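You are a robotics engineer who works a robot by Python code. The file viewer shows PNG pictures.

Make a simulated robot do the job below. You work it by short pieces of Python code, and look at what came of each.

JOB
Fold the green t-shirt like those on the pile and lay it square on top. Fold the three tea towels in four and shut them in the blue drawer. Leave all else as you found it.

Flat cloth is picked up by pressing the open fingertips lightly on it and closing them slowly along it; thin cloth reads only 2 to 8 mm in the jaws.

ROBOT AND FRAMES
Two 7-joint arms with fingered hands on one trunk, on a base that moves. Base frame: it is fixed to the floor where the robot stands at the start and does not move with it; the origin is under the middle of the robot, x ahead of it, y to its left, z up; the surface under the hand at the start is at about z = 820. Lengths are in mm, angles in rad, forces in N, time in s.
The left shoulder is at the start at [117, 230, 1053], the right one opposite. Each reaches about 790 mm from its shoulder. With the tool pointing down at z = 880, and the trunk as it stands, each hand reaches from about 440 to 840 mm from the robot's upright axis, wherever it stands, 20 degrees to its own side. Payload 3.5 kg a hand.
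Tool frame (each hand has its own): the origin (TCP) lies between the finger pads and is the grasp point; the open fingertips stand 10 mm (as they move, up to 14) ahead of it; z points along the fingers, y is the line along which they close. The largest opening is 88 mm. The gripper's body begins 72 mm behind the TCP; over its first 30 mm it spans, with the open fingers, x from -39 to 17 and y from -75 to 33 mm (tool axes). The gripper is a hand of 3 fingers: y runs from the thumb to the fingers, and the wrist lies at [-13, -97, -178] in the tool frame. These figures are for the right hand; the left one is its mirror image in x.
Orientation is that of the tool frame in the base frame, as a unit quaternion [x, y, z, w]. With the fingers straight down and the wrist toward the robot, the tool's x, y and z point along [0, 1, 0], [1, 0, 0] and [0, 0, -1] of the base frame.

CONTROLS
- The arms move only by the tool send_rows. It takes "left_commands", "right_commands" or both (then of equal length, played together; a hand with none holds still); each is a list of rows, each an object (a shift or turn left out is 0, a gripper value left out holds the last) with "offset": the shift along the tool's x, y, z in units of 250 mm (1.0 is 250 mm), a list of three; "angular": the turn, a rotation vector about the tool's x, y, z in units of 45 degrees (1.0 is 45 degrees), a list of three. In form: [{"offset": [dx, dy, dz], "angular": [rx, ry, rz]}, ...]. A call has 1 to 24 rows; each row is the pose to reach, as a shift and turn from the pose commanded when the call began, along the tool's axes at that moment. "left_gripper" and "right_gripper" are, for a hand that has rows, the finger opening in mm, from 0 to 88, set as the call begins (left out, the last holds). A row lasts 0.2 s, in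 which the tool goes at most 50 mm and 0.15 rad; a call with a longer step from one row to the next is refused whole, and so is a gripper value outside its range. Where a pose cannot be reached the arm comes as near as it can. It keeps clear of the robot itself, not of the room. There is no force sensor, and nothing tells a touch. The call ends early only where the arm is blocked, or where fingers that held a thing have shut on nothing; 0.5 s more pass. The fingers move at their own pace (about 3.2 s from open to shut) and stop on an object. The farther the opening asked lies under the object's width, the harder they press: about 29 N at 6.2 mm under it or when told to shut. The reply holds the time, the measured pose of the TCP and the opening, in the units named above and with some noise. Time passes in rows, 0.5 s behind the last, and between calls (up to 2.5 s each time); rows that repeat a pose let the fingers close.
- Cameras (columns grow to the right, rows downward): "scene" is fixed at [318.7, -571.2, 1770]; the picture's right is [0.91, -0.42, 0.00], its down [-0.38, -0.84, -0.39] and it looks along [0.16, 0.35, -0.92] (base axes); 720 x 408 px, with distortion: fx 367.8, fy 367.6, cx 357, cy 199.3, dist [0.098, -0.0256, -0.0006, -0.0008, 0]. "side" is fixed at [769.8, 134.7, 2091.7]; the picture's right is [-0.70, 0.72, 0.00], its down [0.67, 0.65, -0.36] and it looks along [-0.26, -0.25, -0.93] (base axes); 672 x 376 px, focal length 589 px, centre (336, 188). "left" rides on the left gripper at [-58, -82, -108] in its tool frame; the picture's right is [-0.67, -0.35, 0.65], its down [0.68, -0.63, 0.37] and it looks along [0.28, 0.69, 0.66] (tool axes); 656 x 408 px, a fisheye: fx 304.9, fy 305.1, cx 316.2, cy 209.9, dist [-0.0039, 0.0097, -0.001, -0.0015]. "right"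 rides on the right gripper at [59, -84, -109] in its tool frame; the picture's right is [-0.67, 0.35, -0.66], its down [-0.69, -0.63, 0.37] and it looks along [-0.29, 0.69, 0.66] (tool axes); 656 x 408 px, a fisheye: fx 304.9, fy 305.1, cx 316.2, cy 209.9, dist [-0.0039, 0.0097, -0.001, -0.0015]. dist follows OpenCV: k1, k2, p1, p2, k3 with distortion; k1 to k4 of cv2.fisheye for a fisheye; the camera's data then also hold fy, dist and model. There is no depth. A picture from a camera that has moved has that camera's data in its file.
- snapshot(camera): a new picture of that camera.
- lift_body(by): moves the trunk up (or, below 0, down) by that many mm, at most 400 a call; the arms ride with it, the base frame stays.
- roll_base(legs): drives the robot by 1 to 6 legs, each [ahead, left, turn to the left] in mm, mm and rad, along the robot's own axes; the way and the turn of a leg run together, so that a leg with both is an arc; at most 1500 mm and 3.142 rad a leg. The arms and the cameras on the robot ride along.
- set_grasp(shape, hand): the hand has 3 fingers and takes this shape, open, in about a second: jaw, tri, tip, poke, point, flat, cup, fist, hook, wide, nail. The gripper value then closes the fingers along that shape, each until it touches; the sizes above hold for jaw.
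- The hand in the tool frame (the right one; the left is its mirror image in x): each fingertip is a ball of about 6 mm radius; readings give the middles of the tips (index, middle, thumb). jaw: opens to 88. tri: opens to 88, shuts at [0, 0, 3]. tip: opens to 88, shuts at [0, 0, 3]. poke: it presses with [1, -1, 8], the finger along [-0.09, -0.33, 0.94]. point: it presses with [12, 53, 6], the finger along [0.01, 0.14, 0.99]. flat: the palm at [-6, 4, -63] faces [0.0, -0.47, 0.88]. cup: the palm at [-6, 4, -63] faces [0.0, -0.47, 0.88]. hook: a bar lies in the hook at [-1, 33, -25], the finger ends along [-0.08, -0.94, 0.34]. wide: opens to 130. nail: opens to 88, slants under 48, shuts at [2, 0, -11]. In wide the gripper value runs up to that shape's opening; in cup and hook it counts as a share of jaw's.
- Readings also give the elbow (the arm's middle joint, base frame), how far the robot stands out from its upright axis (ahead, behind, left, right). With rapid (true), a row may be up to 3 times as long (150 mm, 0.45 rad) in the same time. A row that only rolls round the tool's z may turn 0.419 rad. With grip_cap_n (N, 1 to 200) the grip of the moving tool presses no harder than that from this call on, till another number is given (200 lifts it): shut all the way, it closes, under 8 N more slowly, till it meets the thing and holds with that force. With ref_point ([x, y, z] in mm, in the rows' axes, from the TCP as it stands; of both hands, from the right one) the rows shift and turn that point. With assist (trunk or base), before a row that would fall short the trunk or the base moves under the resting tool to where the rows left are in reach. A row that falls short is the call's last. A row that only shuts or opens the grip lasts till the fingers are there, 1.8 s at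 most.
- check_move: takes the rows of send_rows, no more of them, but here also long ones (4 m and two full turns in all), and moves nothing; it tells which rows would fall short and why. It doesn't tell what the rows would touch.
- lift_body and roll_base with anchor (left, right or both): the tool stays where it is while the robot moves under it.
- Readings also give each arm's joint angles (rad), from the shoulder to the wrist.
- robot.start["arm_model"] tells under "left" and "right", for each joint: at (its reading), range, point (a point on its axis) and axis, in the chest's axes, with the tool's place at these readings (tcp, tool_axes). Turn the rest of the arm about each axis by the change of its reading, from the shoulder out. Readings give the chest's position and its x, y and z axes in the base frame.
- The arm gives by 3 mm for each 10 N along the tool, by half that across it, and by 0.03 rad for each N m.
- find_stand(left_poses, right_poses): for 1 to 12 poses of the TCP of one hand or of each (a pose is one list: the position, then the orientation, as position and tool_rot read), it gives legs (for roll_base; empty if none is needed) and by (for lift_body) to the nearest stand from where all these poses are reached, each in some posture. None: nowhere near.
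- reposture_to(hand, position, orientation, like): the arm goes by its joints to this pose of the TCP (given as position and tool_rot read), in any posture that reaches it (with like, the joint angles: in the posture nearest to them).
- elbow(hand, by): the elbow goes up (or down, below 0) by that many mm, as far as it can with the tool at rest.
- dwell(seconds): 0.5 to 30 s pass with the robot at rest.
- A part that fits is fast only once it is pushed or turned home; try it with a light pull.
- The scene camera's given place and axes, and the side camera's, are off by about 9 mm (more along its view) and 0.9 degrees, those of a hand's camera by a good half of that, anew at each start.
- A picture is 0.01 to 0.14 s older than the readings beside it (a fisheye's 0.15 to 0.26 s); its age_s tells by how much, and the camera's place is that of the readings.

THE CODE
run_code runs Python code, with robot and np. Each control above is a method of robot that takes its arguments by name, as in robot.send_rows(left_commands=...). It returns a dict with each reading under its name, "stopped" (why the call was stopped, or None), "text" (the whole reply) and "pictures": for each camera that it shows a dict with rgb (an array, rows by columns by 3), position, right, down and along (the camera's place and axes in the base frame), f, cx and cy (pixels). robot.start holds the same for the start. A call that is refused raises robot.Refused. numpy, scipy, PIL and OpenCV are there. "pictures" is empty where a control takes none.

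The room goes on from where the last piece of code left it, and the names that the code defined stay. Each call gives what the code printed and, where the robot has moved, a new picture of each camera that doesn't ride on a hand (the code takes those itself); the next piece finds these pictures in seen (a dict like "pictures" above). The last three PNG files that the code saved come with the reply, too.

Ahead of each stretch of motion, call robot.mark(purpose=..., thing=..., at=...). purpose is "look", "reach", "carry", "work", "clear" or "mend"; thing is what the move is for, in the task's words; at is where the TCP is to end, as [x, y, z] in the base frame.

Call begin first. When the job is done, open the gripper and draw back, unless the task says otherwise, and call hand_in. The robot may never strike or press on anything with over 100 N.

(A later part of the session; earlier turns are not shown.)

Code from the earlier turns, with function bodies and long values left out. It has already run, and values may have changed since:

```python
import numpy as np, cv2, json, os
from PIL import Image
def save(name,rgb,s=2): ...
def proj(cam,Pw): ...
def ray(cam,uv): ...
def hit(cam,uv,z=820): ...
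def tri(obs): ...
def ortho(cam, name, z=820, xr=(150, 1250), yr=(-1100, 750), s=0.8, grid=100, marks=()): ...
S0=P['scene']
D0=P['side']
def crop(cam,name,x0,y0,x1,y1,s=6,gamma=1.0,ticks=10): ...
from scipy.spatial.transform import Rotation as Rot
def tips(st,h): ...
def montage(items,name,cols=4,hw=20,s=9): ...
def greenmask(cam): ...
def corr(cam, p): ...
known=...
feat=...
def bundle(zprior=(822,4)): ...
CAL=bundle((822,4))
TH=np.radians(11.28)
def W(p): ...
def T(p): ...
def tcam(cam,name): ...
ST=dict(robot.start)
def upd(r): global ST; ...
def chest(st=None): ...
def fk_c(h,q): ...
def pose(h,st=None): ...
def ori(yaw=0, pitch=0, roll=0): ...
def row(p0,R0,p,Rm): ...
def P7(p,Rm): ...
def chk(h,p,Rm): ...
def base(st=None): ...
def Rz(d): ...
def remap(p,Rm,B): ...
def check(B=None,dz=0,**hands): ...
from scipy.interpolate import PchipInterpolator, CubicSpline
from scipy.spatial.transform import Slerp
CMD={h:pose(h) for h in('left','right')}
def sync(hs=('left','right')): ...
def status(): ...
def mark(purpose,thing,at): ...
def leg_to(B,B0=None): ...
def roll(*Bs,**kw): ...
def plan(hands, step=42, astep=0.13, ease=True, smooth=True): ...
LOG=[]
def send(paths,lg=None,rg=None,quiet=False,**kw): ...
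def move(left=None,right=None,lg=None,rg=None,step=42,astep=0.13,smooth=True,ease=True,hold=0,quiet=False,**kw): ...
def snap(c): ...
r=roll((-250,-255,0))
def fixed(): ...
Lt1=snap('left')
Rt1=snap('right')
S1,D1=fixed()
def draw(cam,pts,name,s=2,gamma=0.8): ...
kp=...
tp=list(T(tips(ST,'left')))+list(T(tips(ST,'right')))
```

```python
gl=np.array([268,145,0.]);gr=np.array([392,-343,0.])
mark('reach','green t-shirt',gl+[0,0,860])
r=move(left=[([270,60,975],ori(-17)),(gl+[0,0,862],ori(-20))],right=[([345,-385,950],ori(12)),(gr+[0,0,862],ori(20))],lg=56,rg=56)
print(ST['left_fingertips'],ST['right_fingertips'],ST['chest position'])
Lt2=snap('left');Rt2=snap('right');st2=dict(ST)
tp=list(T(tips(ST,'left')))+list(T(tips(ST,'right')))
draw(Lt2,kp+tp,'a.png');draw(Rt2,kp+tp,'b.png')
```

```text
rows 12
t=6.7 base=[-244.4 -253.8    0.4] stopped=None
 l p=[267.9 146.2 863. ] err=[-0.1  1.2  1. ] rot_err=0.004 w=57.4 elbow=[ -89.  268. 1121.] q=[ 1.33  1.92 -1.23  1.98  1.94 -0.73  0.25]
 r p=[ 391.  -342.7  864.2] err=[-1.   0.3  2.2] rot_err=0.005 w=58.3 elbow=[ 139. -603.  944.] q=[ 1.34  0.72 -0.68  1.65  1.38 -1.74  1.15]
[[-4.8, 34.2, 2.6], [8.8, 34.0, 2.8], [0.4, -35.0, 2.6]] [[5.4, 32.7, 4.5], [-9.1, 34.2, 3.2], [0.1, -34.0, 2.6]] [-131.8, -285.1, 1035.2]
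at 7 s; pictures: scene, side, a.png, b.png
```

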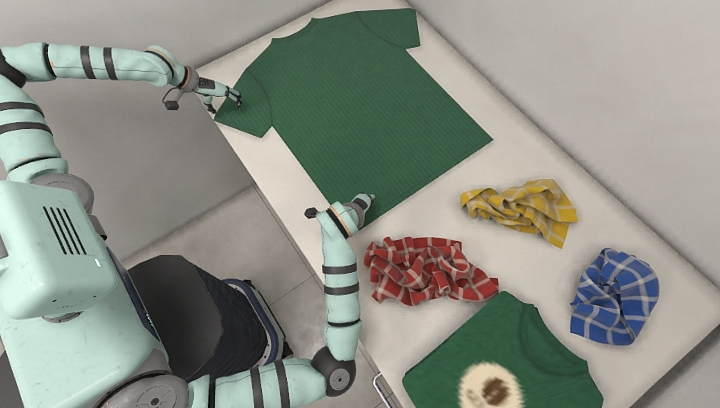

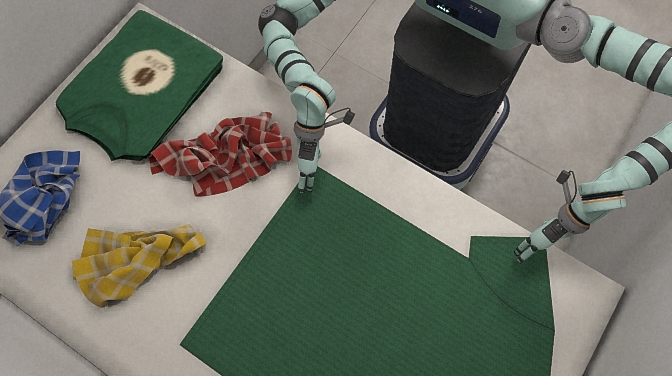

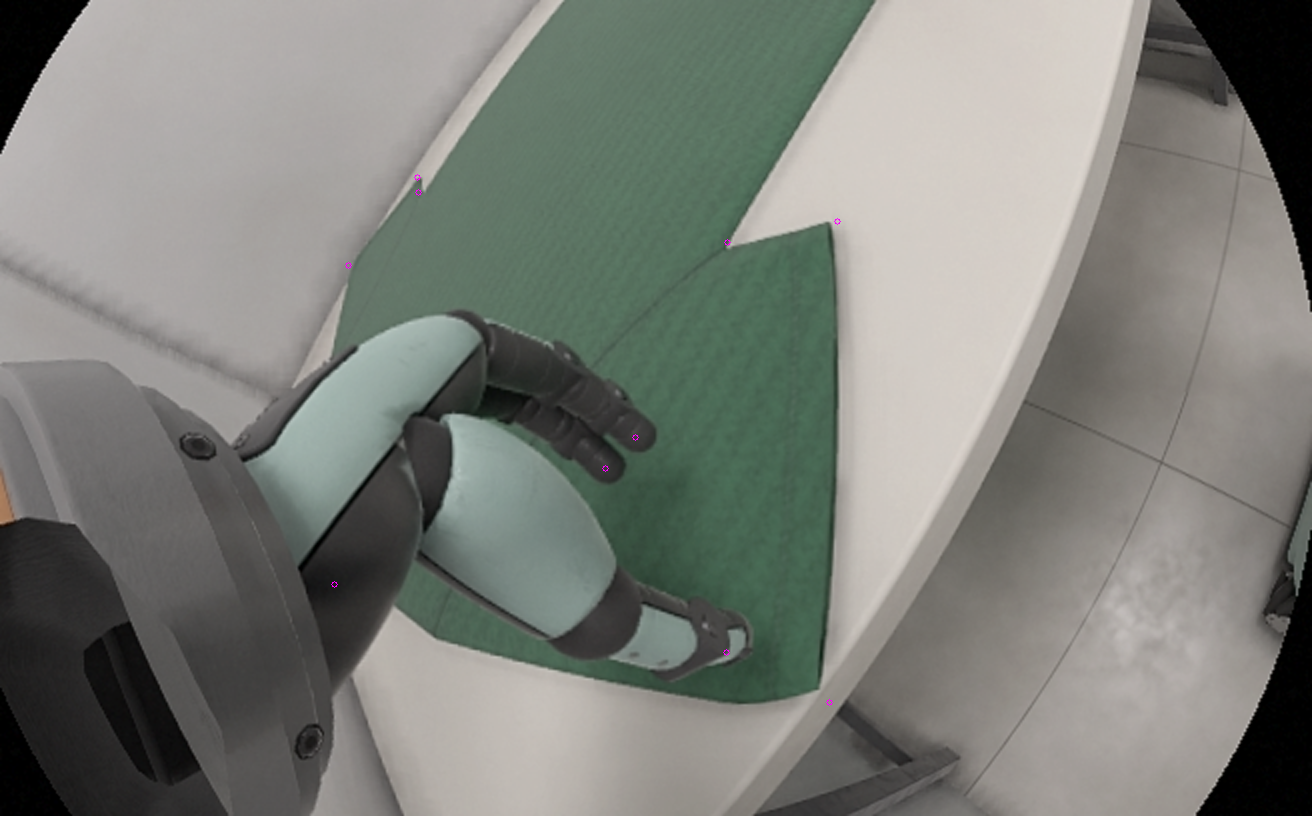

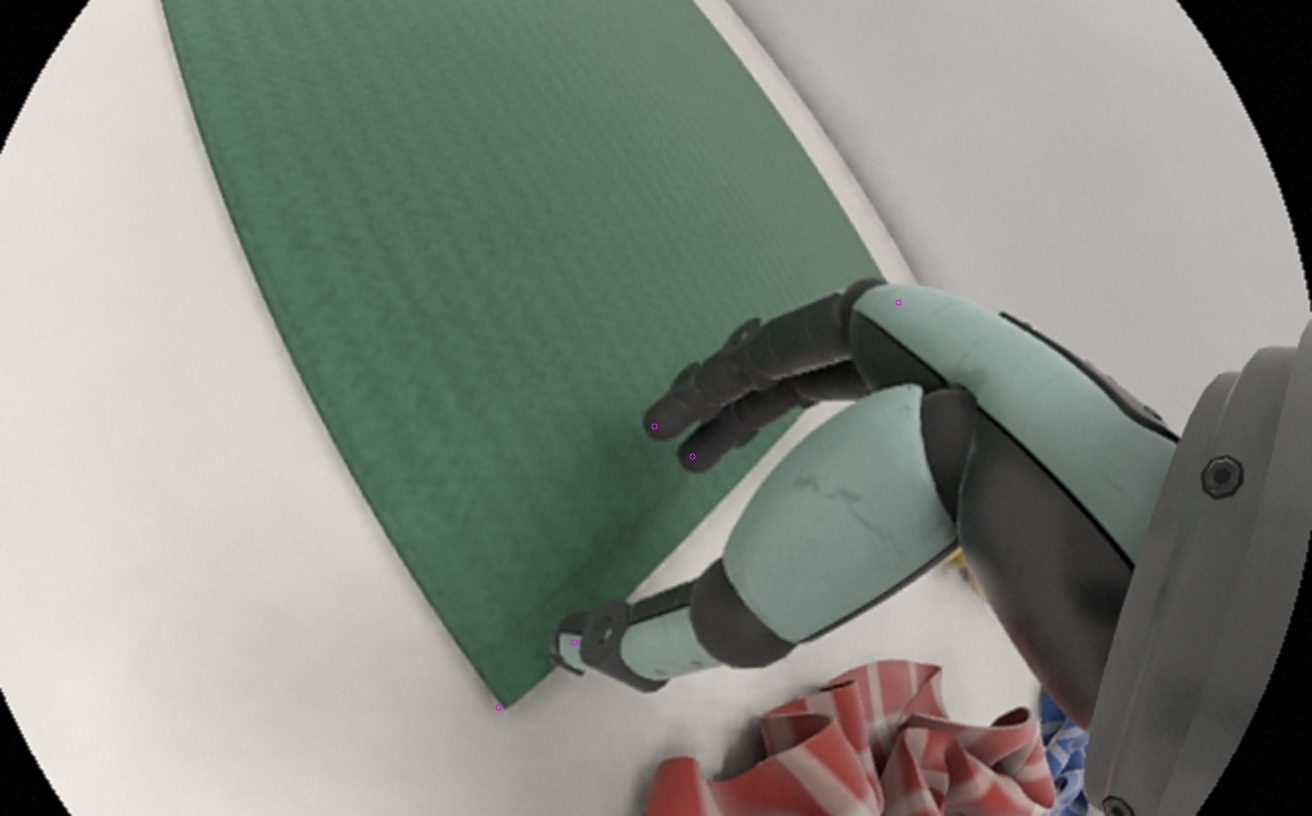

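```python
montage([(Lt2,(364,124)),(Lt2,(414,111)),(Lt2,(409,344)),(Rt2,(252,355)),(Lt1,(361,75)),(Lt1,(515,190)),(Lt1,(319,356)),(Lt1,(337,375)),(Rt1,(176,90)),(Rt1,(317,25)),(Lt2,(318,219)),(Rt2,(328,212))],'a.png',hw=15,s=12)
```

```text
at 7 s; pictures: a.png
```

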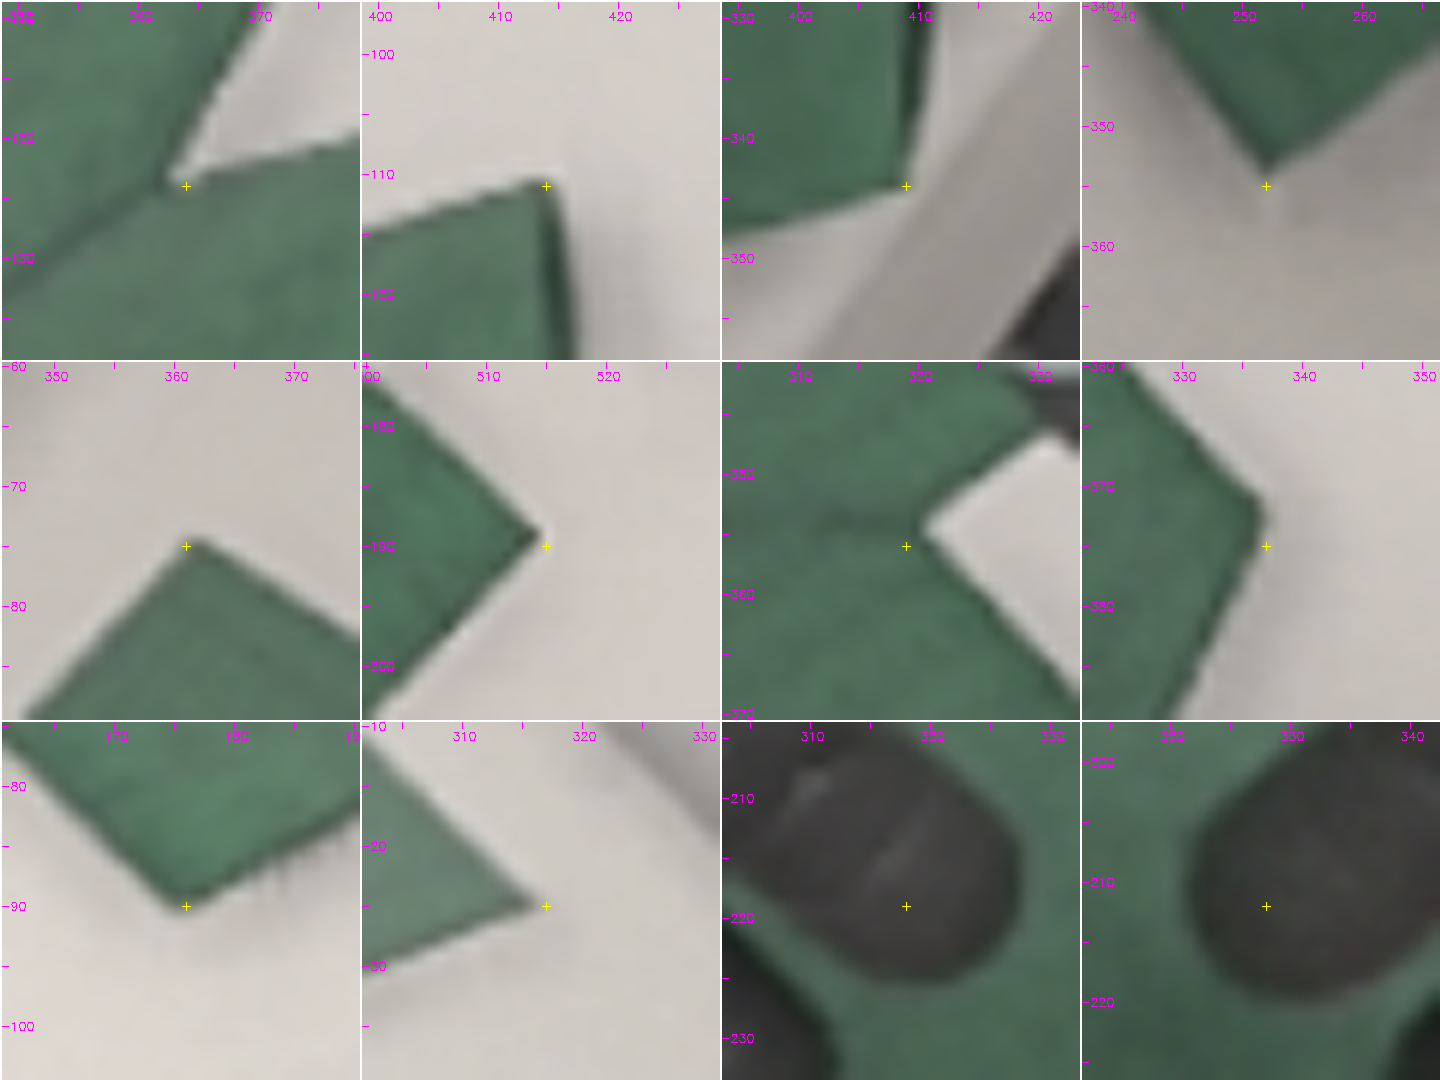

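```python
def uncorr(c,name):
    p=CAL[name];c=dict(c)
    A2=np.stack([W(c['right']),W(c['down']),W(c['along'])],1);A=A2@Rot.from_rotvec(p[:3]).as_matrix().T
    c['position']=W(c['position'])-A@p[3:6];c['right'],c['down'],c['along']=A[:,0],A[:,1],A[:,2];return c
L1,R1,L2,R2=uncorr(Lt1,'left'),uncorr(Rt1,'right'),uncorr(Lt2,'left'),uncorr(Rt2,'right')
feat['hemN'][1].extend([('right',R2,(252,354.3)),('left',L1,(514.7,189.2)),('right',R1,(175.5,90.5))])
feat['hemF'][1].extend([('left',L1,(361.3,74)),('right',R1,(316.8,25))])
feat['pitN'][1].extend([('left',L2,(362.2,124)),('left',L1,(320,354.5))])
feat['slN'][1].extend([('left',L2,(414,110.4)),('left',L1,(337.5,372.5))])
known+= [('left',L2,tips(st2,'left')[0],(319,217),1.5),('right',R2,tips(st2,'right')[0],(330,211.3),1.5)]
CAL=bundle((823,6))
St=tcam(S0,'scene');Dt=tcam(D0,'side');Lt2=tcam(L2,'left');Rt2=tcam(R2,'right');Rt1=tcam(R1,'right');Lt1=tcam(L1,'left')
print(hit(Lt2,(409,344),823),hit(Rt2,(252,354.3),823))
```

```text
cost 24.247059642759385 76 z 823.3851631279427 1.0506651550684682
hemN [ 417.8 -291.3  823.1] [0.8 0.6 1.1]
hemF [ 904.  -195.5  823.8] [1.6 1.2 1.3]
pitN [337.2 116.4 822.3] [1.1 0.6 1.1]
slN [296.5  87.7 824.1] [1.1 0.7 1.1]
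pitF [824.7 211.8 823.4] [2.1 1.7 1.4]
shN [331.7 346.6 823.5] [1.8 1.7 1.4]
yc [ 883.8 -539.2  823.1] [2.1 2.1 3.8]
bc [ 780.8 -707.8  821.9] [2.1 2.6 4.3]
rc [ 700.4 -537.9  823.1] [1.7 1.9 3.8]
rc2 [ 665.8 -423.2  827.9] [1.4 1.3 1.7]
scene [-0.11 -0.65 -0.24] [-3.4 -2.5 20.6]
side [-0.53 -0.46 -0.05] [ 8.4 -5.4  3.3]
left [-0.04 -0.53 -0.14] [-3.5 -1.4 -8.1]
right [-0.32  0.09  0.53] [-5.6  2.1  3.4]
[223.93283589 161.64381094 823.        ] [ 352.88912396 -367.67584145  823.        ]
at 7 s; pictures: none, as the robot has not moved
```

```python
mark('reach','green t-shirt',gl+[0,0,829])
r=move(left=[(gl+[0,0,829],None)],right=[(gr+[0,0,829],None)],step=14)
print(ST['left_fingertips'],ST['right_fingertips'])
for h in('left','right'): print(T(tips(ST,h)).round(1))
a=snap('left');b=snap('right')
crop(a,'a.png',250,150,450,400,4);crop(b,'b.png',200,150,400,400,4)
```

```text
rows 4
t=7.9 base=[-244.4 -253.8    0.4] stopped=None
 l p=[268.  145.8 831.3] err=[-0.   0.8  2.3] rot_err=0.004 w=57.4 elbow=[ -80.  269. 1112.] q=[ 1.27  1.88 -1.26  1.98  1.84 -0.64  0.26]
 r p=[ 390.7 -342.7  831.8] err=[-1.3  0.3  2.8] rot_err=0.005 w=56.2 elbow=[ 132. -603.  926.] q=[ 1.28  0.7  -0.69  1.65  1.3  -1.67  1.12]
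[[-4.8, 34.2, 2.6], [8.8, 34.0, 2.8], [0.4, -35.0, 2.6]] [[5.4, 32.7, 4.5], [-9.1, 33.1, 3.3], [0.2, -32.7, 3.1]]
[[298.5 129.6 828.7]
 [303.  142.5 828.5]
 [235.2 158.1 828.7]]
[[ 419.5 -326.4  827.2]
 [ 424.9 -339.9  828.5]
 [ 359.9 -353.8  828.8]]
at 8 s; pictures: scene, side, a.png, b.png
```

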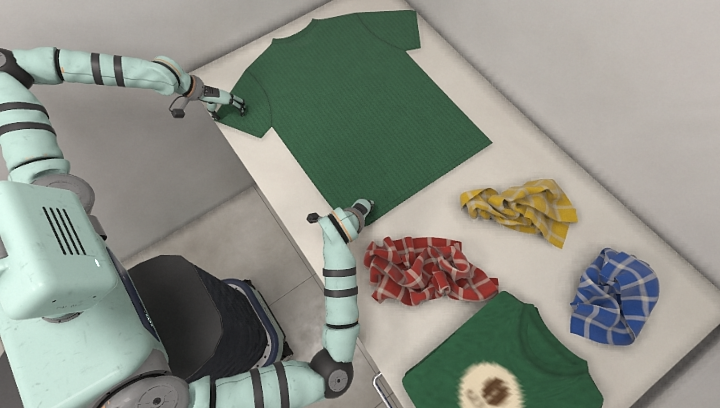

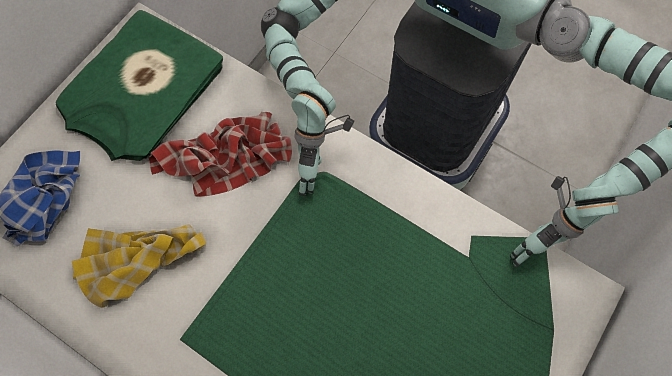

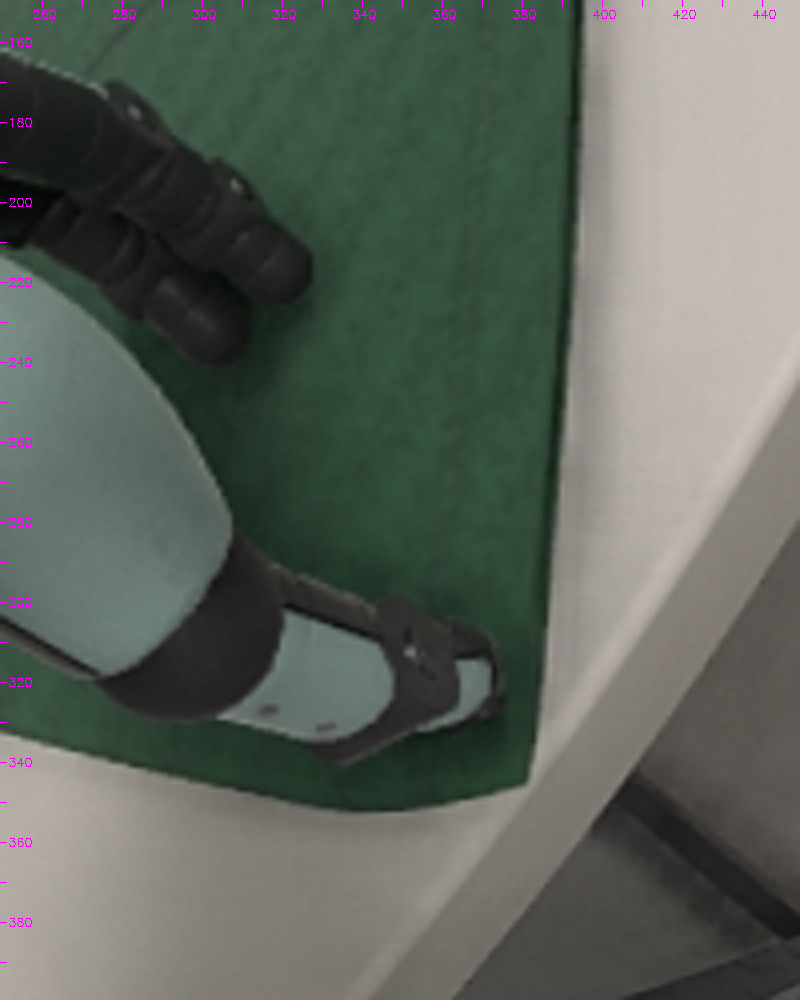

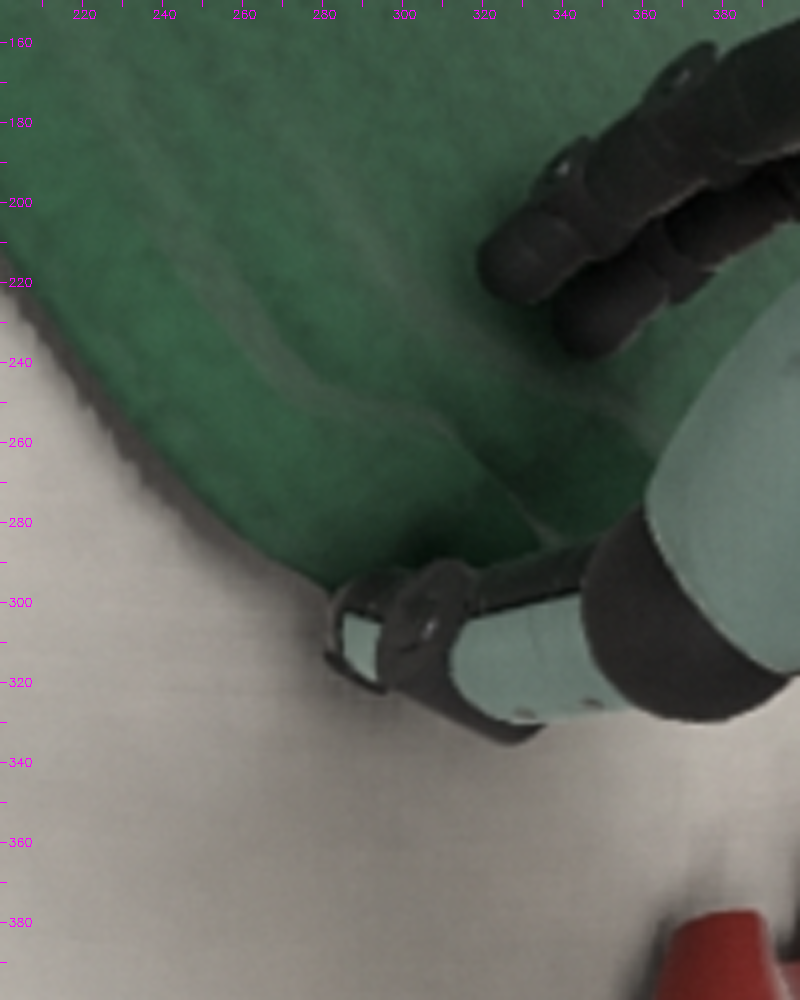

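```python
def stay(hs,n,lg=None,rg=None,**kw):
    return send({h:[CMD[h]]*n for h in hs},lg,rg,**kw)
mark('work','green t-shirt',gl+[0,0,829])
r=stay(('left','right'),1,lg=0,rg=0)
print(r['text'])
a=snap('left');b=snap('right')
crop(a,'a.png',250,150,450,400,4);crop(b,'b.png',200,150,400,400,4)
```

```text
rows 1
t=11.8 base=[-244.4 -253.8    0.4] stopped=None
 l p=[267.4 145.7 831.7] err=[-0.6  0.7  2.7] rot_err=0.004 w=0.0 elbow=[ -80.  269. 1112.] q=[ 1.27  1.88 -1.26  1.98  1.84 -0.64  0.26]
 r p=[ 390.7 -342.9  832.2] err=[-1.3  0.1  3.2] rot_err=0.005 w=4.0 elbow=[ 132. -603.  926.] q=[ 1.28  0.7  -0.69  1.64  1.3  -1.67  1.12]
time_s: 11.8
left_position: [233.7, 195.2, 831.7]
left_tool_rot: [0.758, 0.652, -0.001, 0.001]
left_grip_width: 0.0
left_shape: jaw
left_fingertips: [[-6.5, 1.6, 3.2], [10.0, -1.2, 3.6], [-0.5, -9.0, 3.1]]
left_joint angles: [1.271, 1.885, -1.26, 1.976, 1.845, -0.639, 0.264]
left_elbow: [-131.0, 248.0, 1112.0]
right_position: [450.2, -259.9, 832.2]
right_tool_rot: [0.489, 0.872, -0.002, 0.0]
right_grip_width: 4.0
right_shape: jaw
right_fingertips: [[5.5, 8.6, 2.7], [-5.4, 6.6, 2.6], [3.0, -4.8, 0.3]]
right_joint angles: [1.283, 0.698, -0.693, 1.644, 1.302, -1.669, 1.121]
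right_elbow: [247.0, -566.0, 926.0]
left joints allow a turn about the tool's z of: [1.571, 0.0]
right joints allow a turn about the tool's z of: [1.222, -1.745]
trunk travel left (down, up): [-122.0, 332.0]
robot x, y, heading: [-190.0, -296.7, 0.203]
stands out: [680.0, 240.0, 600.0, 420.0]
chest position: [-132.5, -285.7, 1035.2]
chest axes: [[0.9385, 0.1889, -0.2891], [-0.1975, 0.9803, -0.0005], [0.2833, 0.0576, 0.9573]]
at 12 s; pictures: scene, side, a.png, b.png
```

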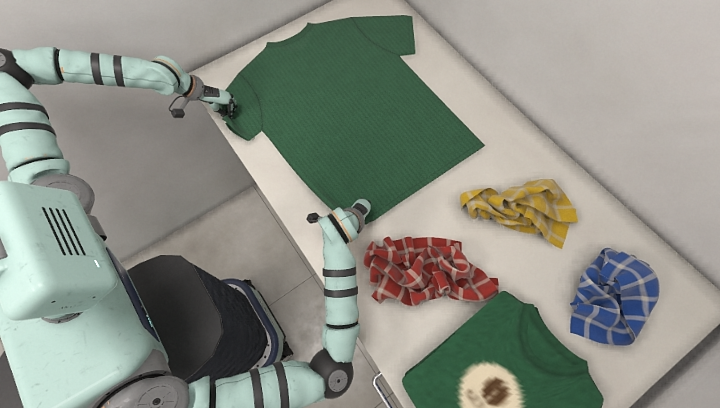

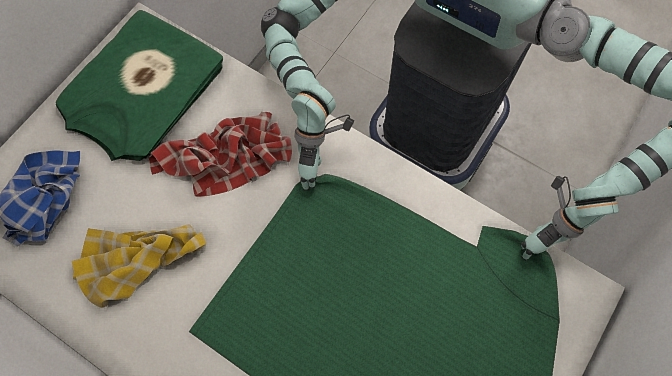

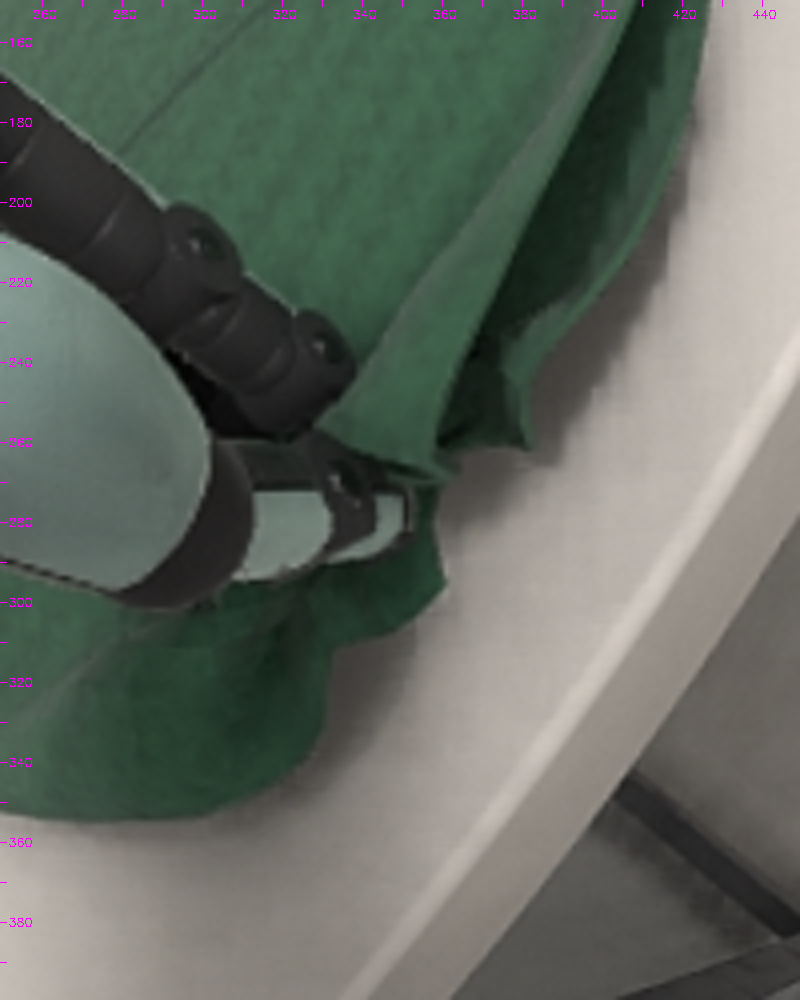

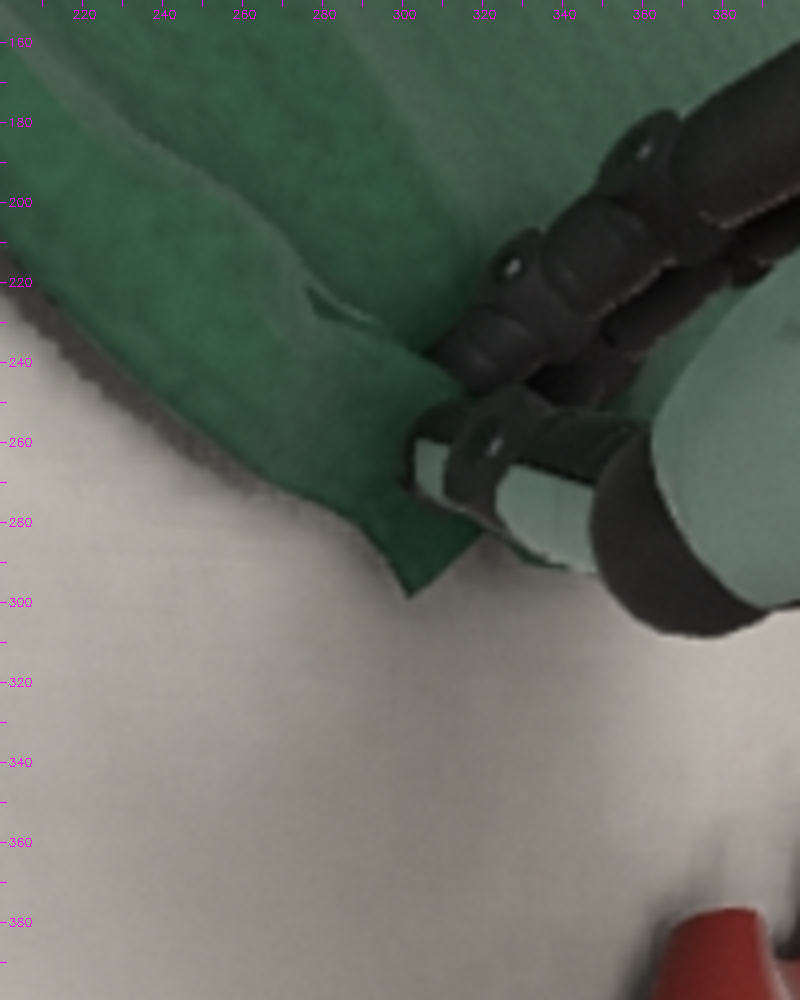

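```python
mark('work','green t-shirt',gl+[-155,0,858])
r=move(left=[(gl+[-25,0,850],None),(gl+[-155,0,858],ori(-25))],right=[(gr+[-25,0,850],None),(gr+[-155,0,856],ori(20))],step=24)
S,D=fixed()
def both(name='a.png',z=823,xr=(150,1000),yr=(-500,400),s=0.9,grid=100,marks=(),cams=None):
    cams=cams or (S,D)
    Image.fromarray(np.hstack([ortho(c,'tmp.jpg',z,xr,yr,s,grid,marks) for c in cams])).save(name)
both(xr=(50,900))
a=snap('left');b=snap('right')
Image.fromarray(np.hstack([a['rgb'],b['rgb']])).save('b.png')
```

```text
rows 8
t=13.9 base=[-244.4 -253.8    0.4] stopped=None
 l p=[113.1 145.2 858.8] err=[0.1 0.2 0.8] rot_err=0.006 w=0.0 elbow=[-225.  232. 1172.] q=[ 1.39  2.42 -1.53  2.4   2.17 -0.52 -0.25]
 r p=[ 236.3 -342.5  857.3] err=[-0.7  0.5  1.3] rot_err=0.007 w=4.0 elbow=[ 108. -655.  940.] q=[ 1.23  0.89 -0.74  2.29  1.52 -2.02  1.72]
at 14 s; pictures: scene, side, a.png, b.png
```

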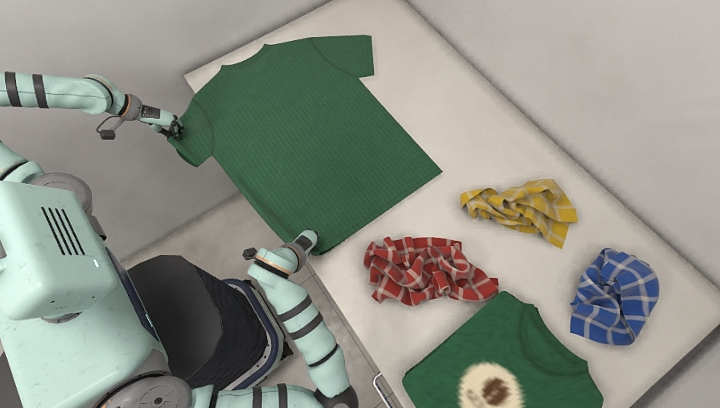

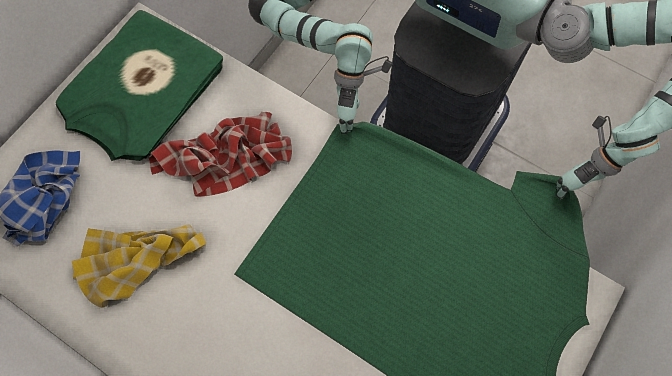

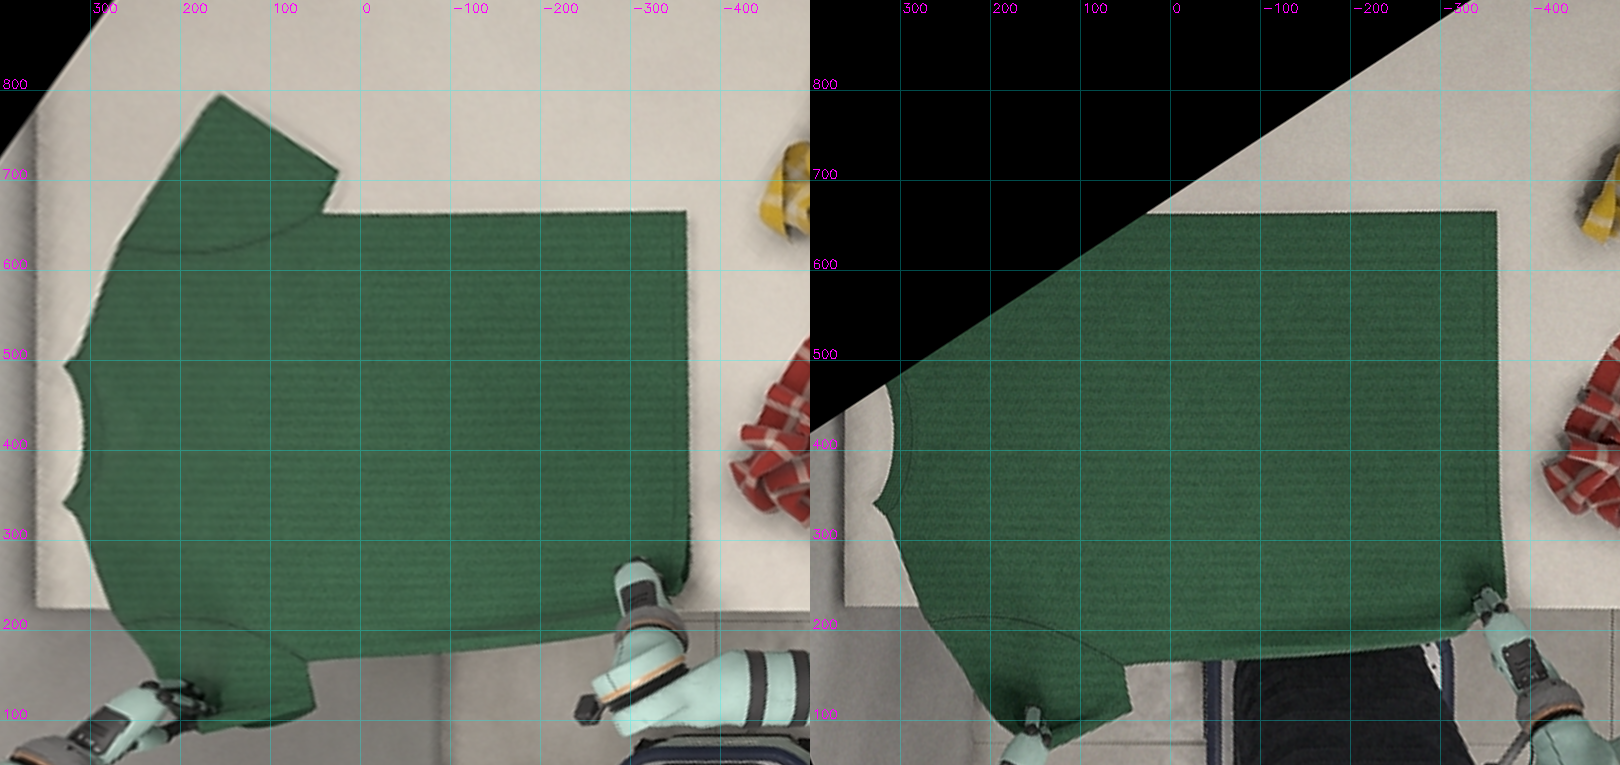

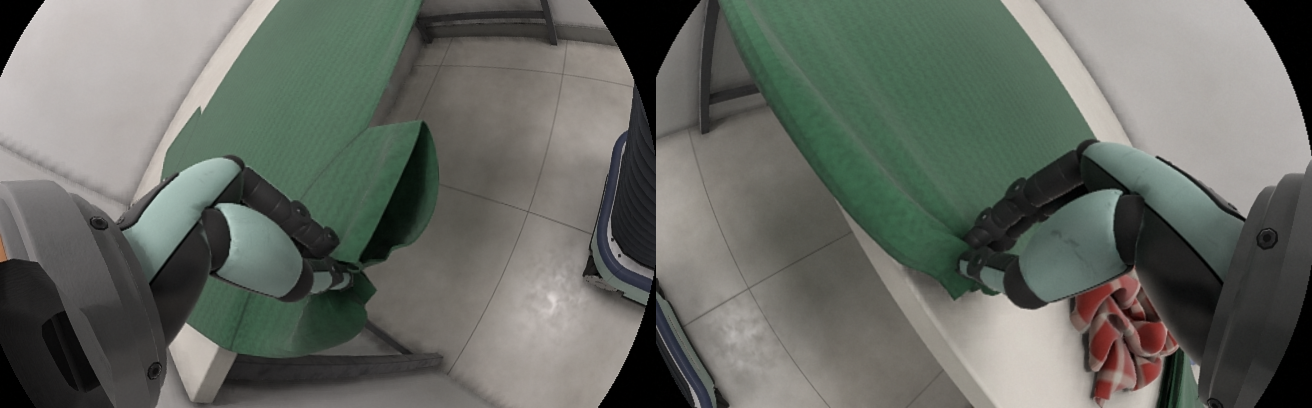

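```python
mark('work','green t-shirt',[432,145,852])
r=move(left=[([185,145,935],ori(-25)),([280,145,965],ori(-22)),([375,145,925],ori(-15)),([432,145,852],ori(-10))],
       right=[([255,-343,868],ori(20)),([280,-343,874],ori(20)),([305,-343,868],ori(20)),([322,-343,858],ori(20))],step=30)
def look(xr=(150,900),yr=(-500,400),z=825,s=0.9,marks=(),hands=True):
    global S,D,LH,RH
    S,D=fixed();both('a.png',z,xr,yr,s,100,marks)
    if hands:
        LH=snap('left');RH=snap('right')
        im=np.hstack([LH['rgb'],RH['rgb']]);im=(255*(im/255.)**0.75).astype(np.uint8)
        Image.fromarray(cv2.resize(im,None,fx=1.4,fy=1.4,interpolation=cv2.INTER_CUBIC)).save('b.png')
look()
```

```text
rows 15
t=17.9 base=[-244.4 -253.8    0.4] stopped=None
 l p=[431.6 145.9 852.1] err=[-0.4  0.9  0.1] rot_err=0.004 w=0.0 elbow=[  51.  224. 1045.] q=[ 1.41  1.36 -1.09  1.31  1.82 -1.03  0.4 ]
 r p=[ 320.7 -342.2  860.2] err=[-1.3  0.8  2.2] rot_err=0.007 w=3.8 elbow=[ 121. -630.  933.] q=[ 1.25  0.79 -0.68  1.97  1.44 -1.89  1.4 ]
at 18 s; pictures: scene, side, a.png, b.png
```

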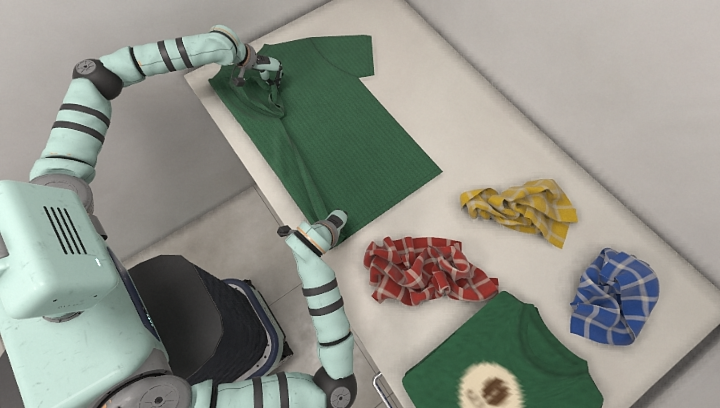

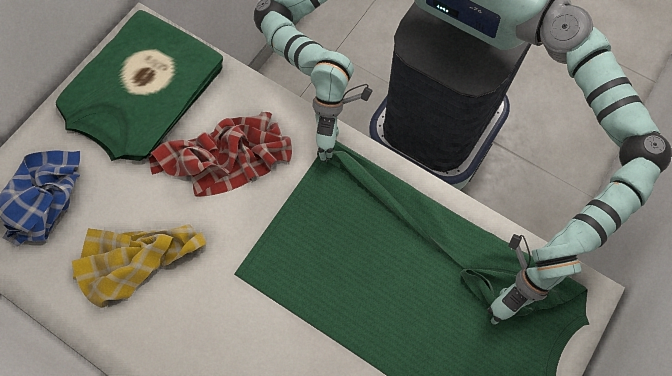

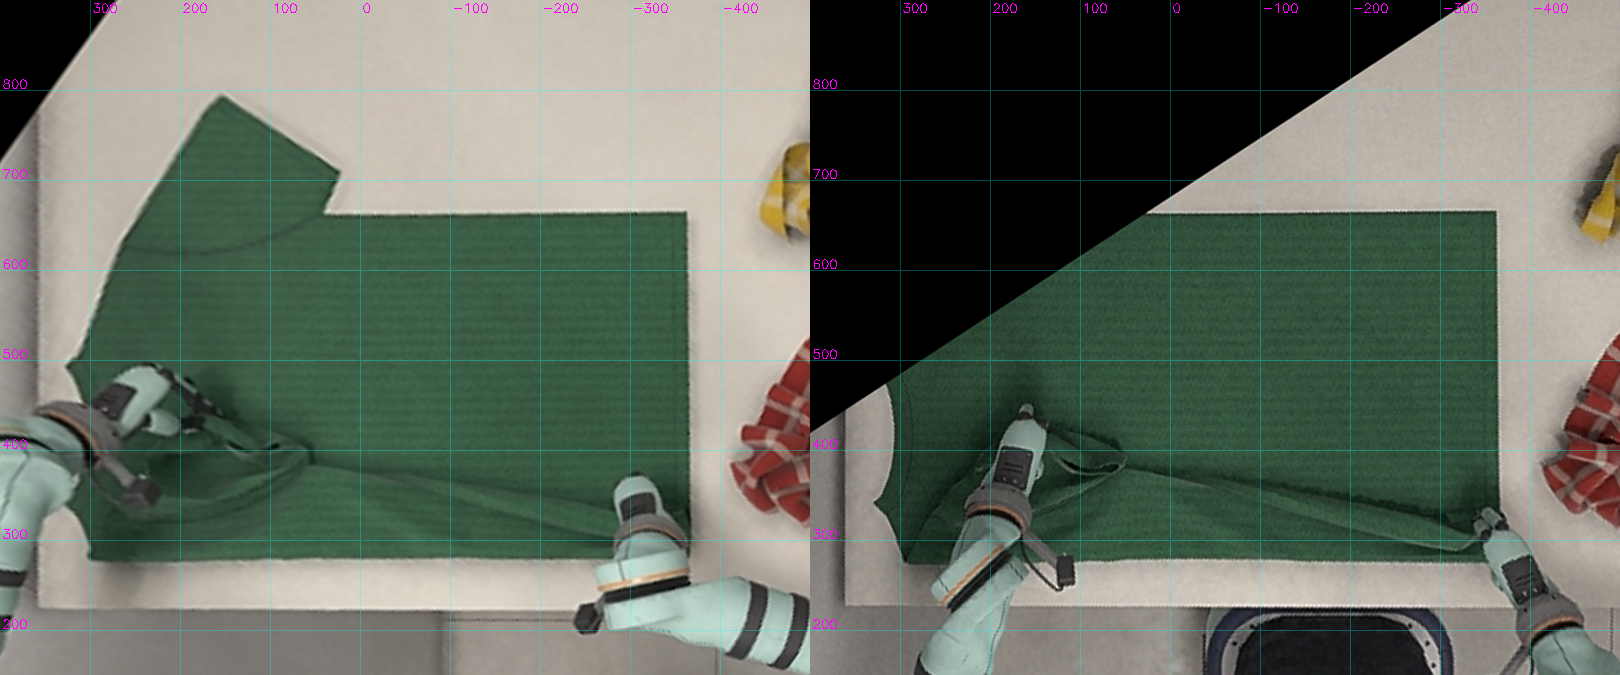

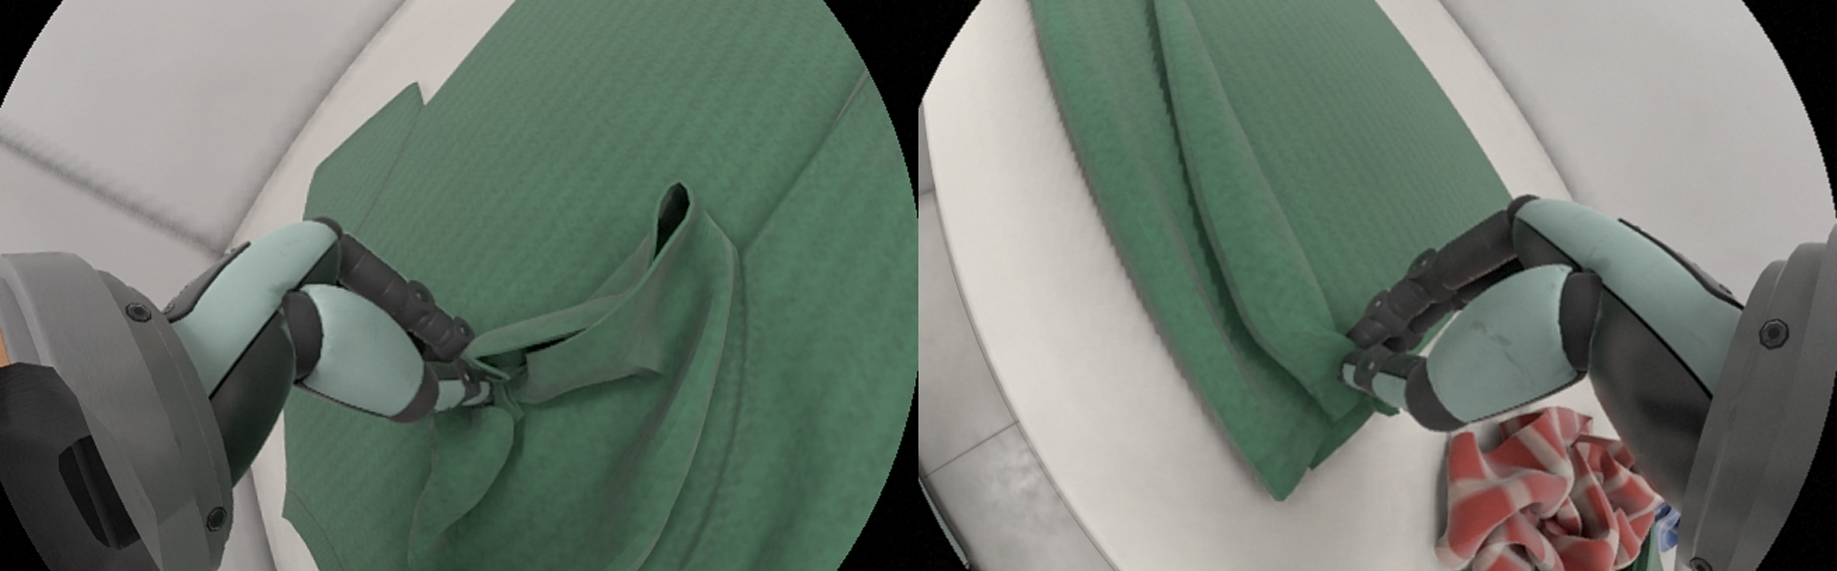

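```python
mark('clear','green t-shirt',[470,145,910])
pl,Rl=CMD['left'];pr,Rr=CMD['right']
off=[(0,0),(1,1),(3,3),(6,5),(14,8),(26,14),(40,26),(52,42),(58,58)]
r=send({'left':[(pl+[a,0,b],Rl) for a,b in off],'right':[(pr+[a,0,b],Rr) for a,b in off]},lg=40,rg=40)
look()
```

```text
rows 9
t=21.7 base=[-244.4 -253.8    0.4] stopped=None
 l p=[489.3 146.8 910.3] err=[-0.7  1.8  0.3] rot_err=0.004 w=39.8 elbow=[ 105.  173. 1055.] q=[ 1.61  1.15 -1.04  0.88  1.92 -1.24  0.25]
 r p=[ 379.2 -342.2  917.3] err=[-0.8  0.8  1.3] rot_err=0.007 w=39.4 elbow=[ 147. -603.  973.] q=[ 1.43  0.74 -0.64  1.7   1.53 -1.88  1.25]
at 22 s; pictures: scene, side, a.png, b.png
```

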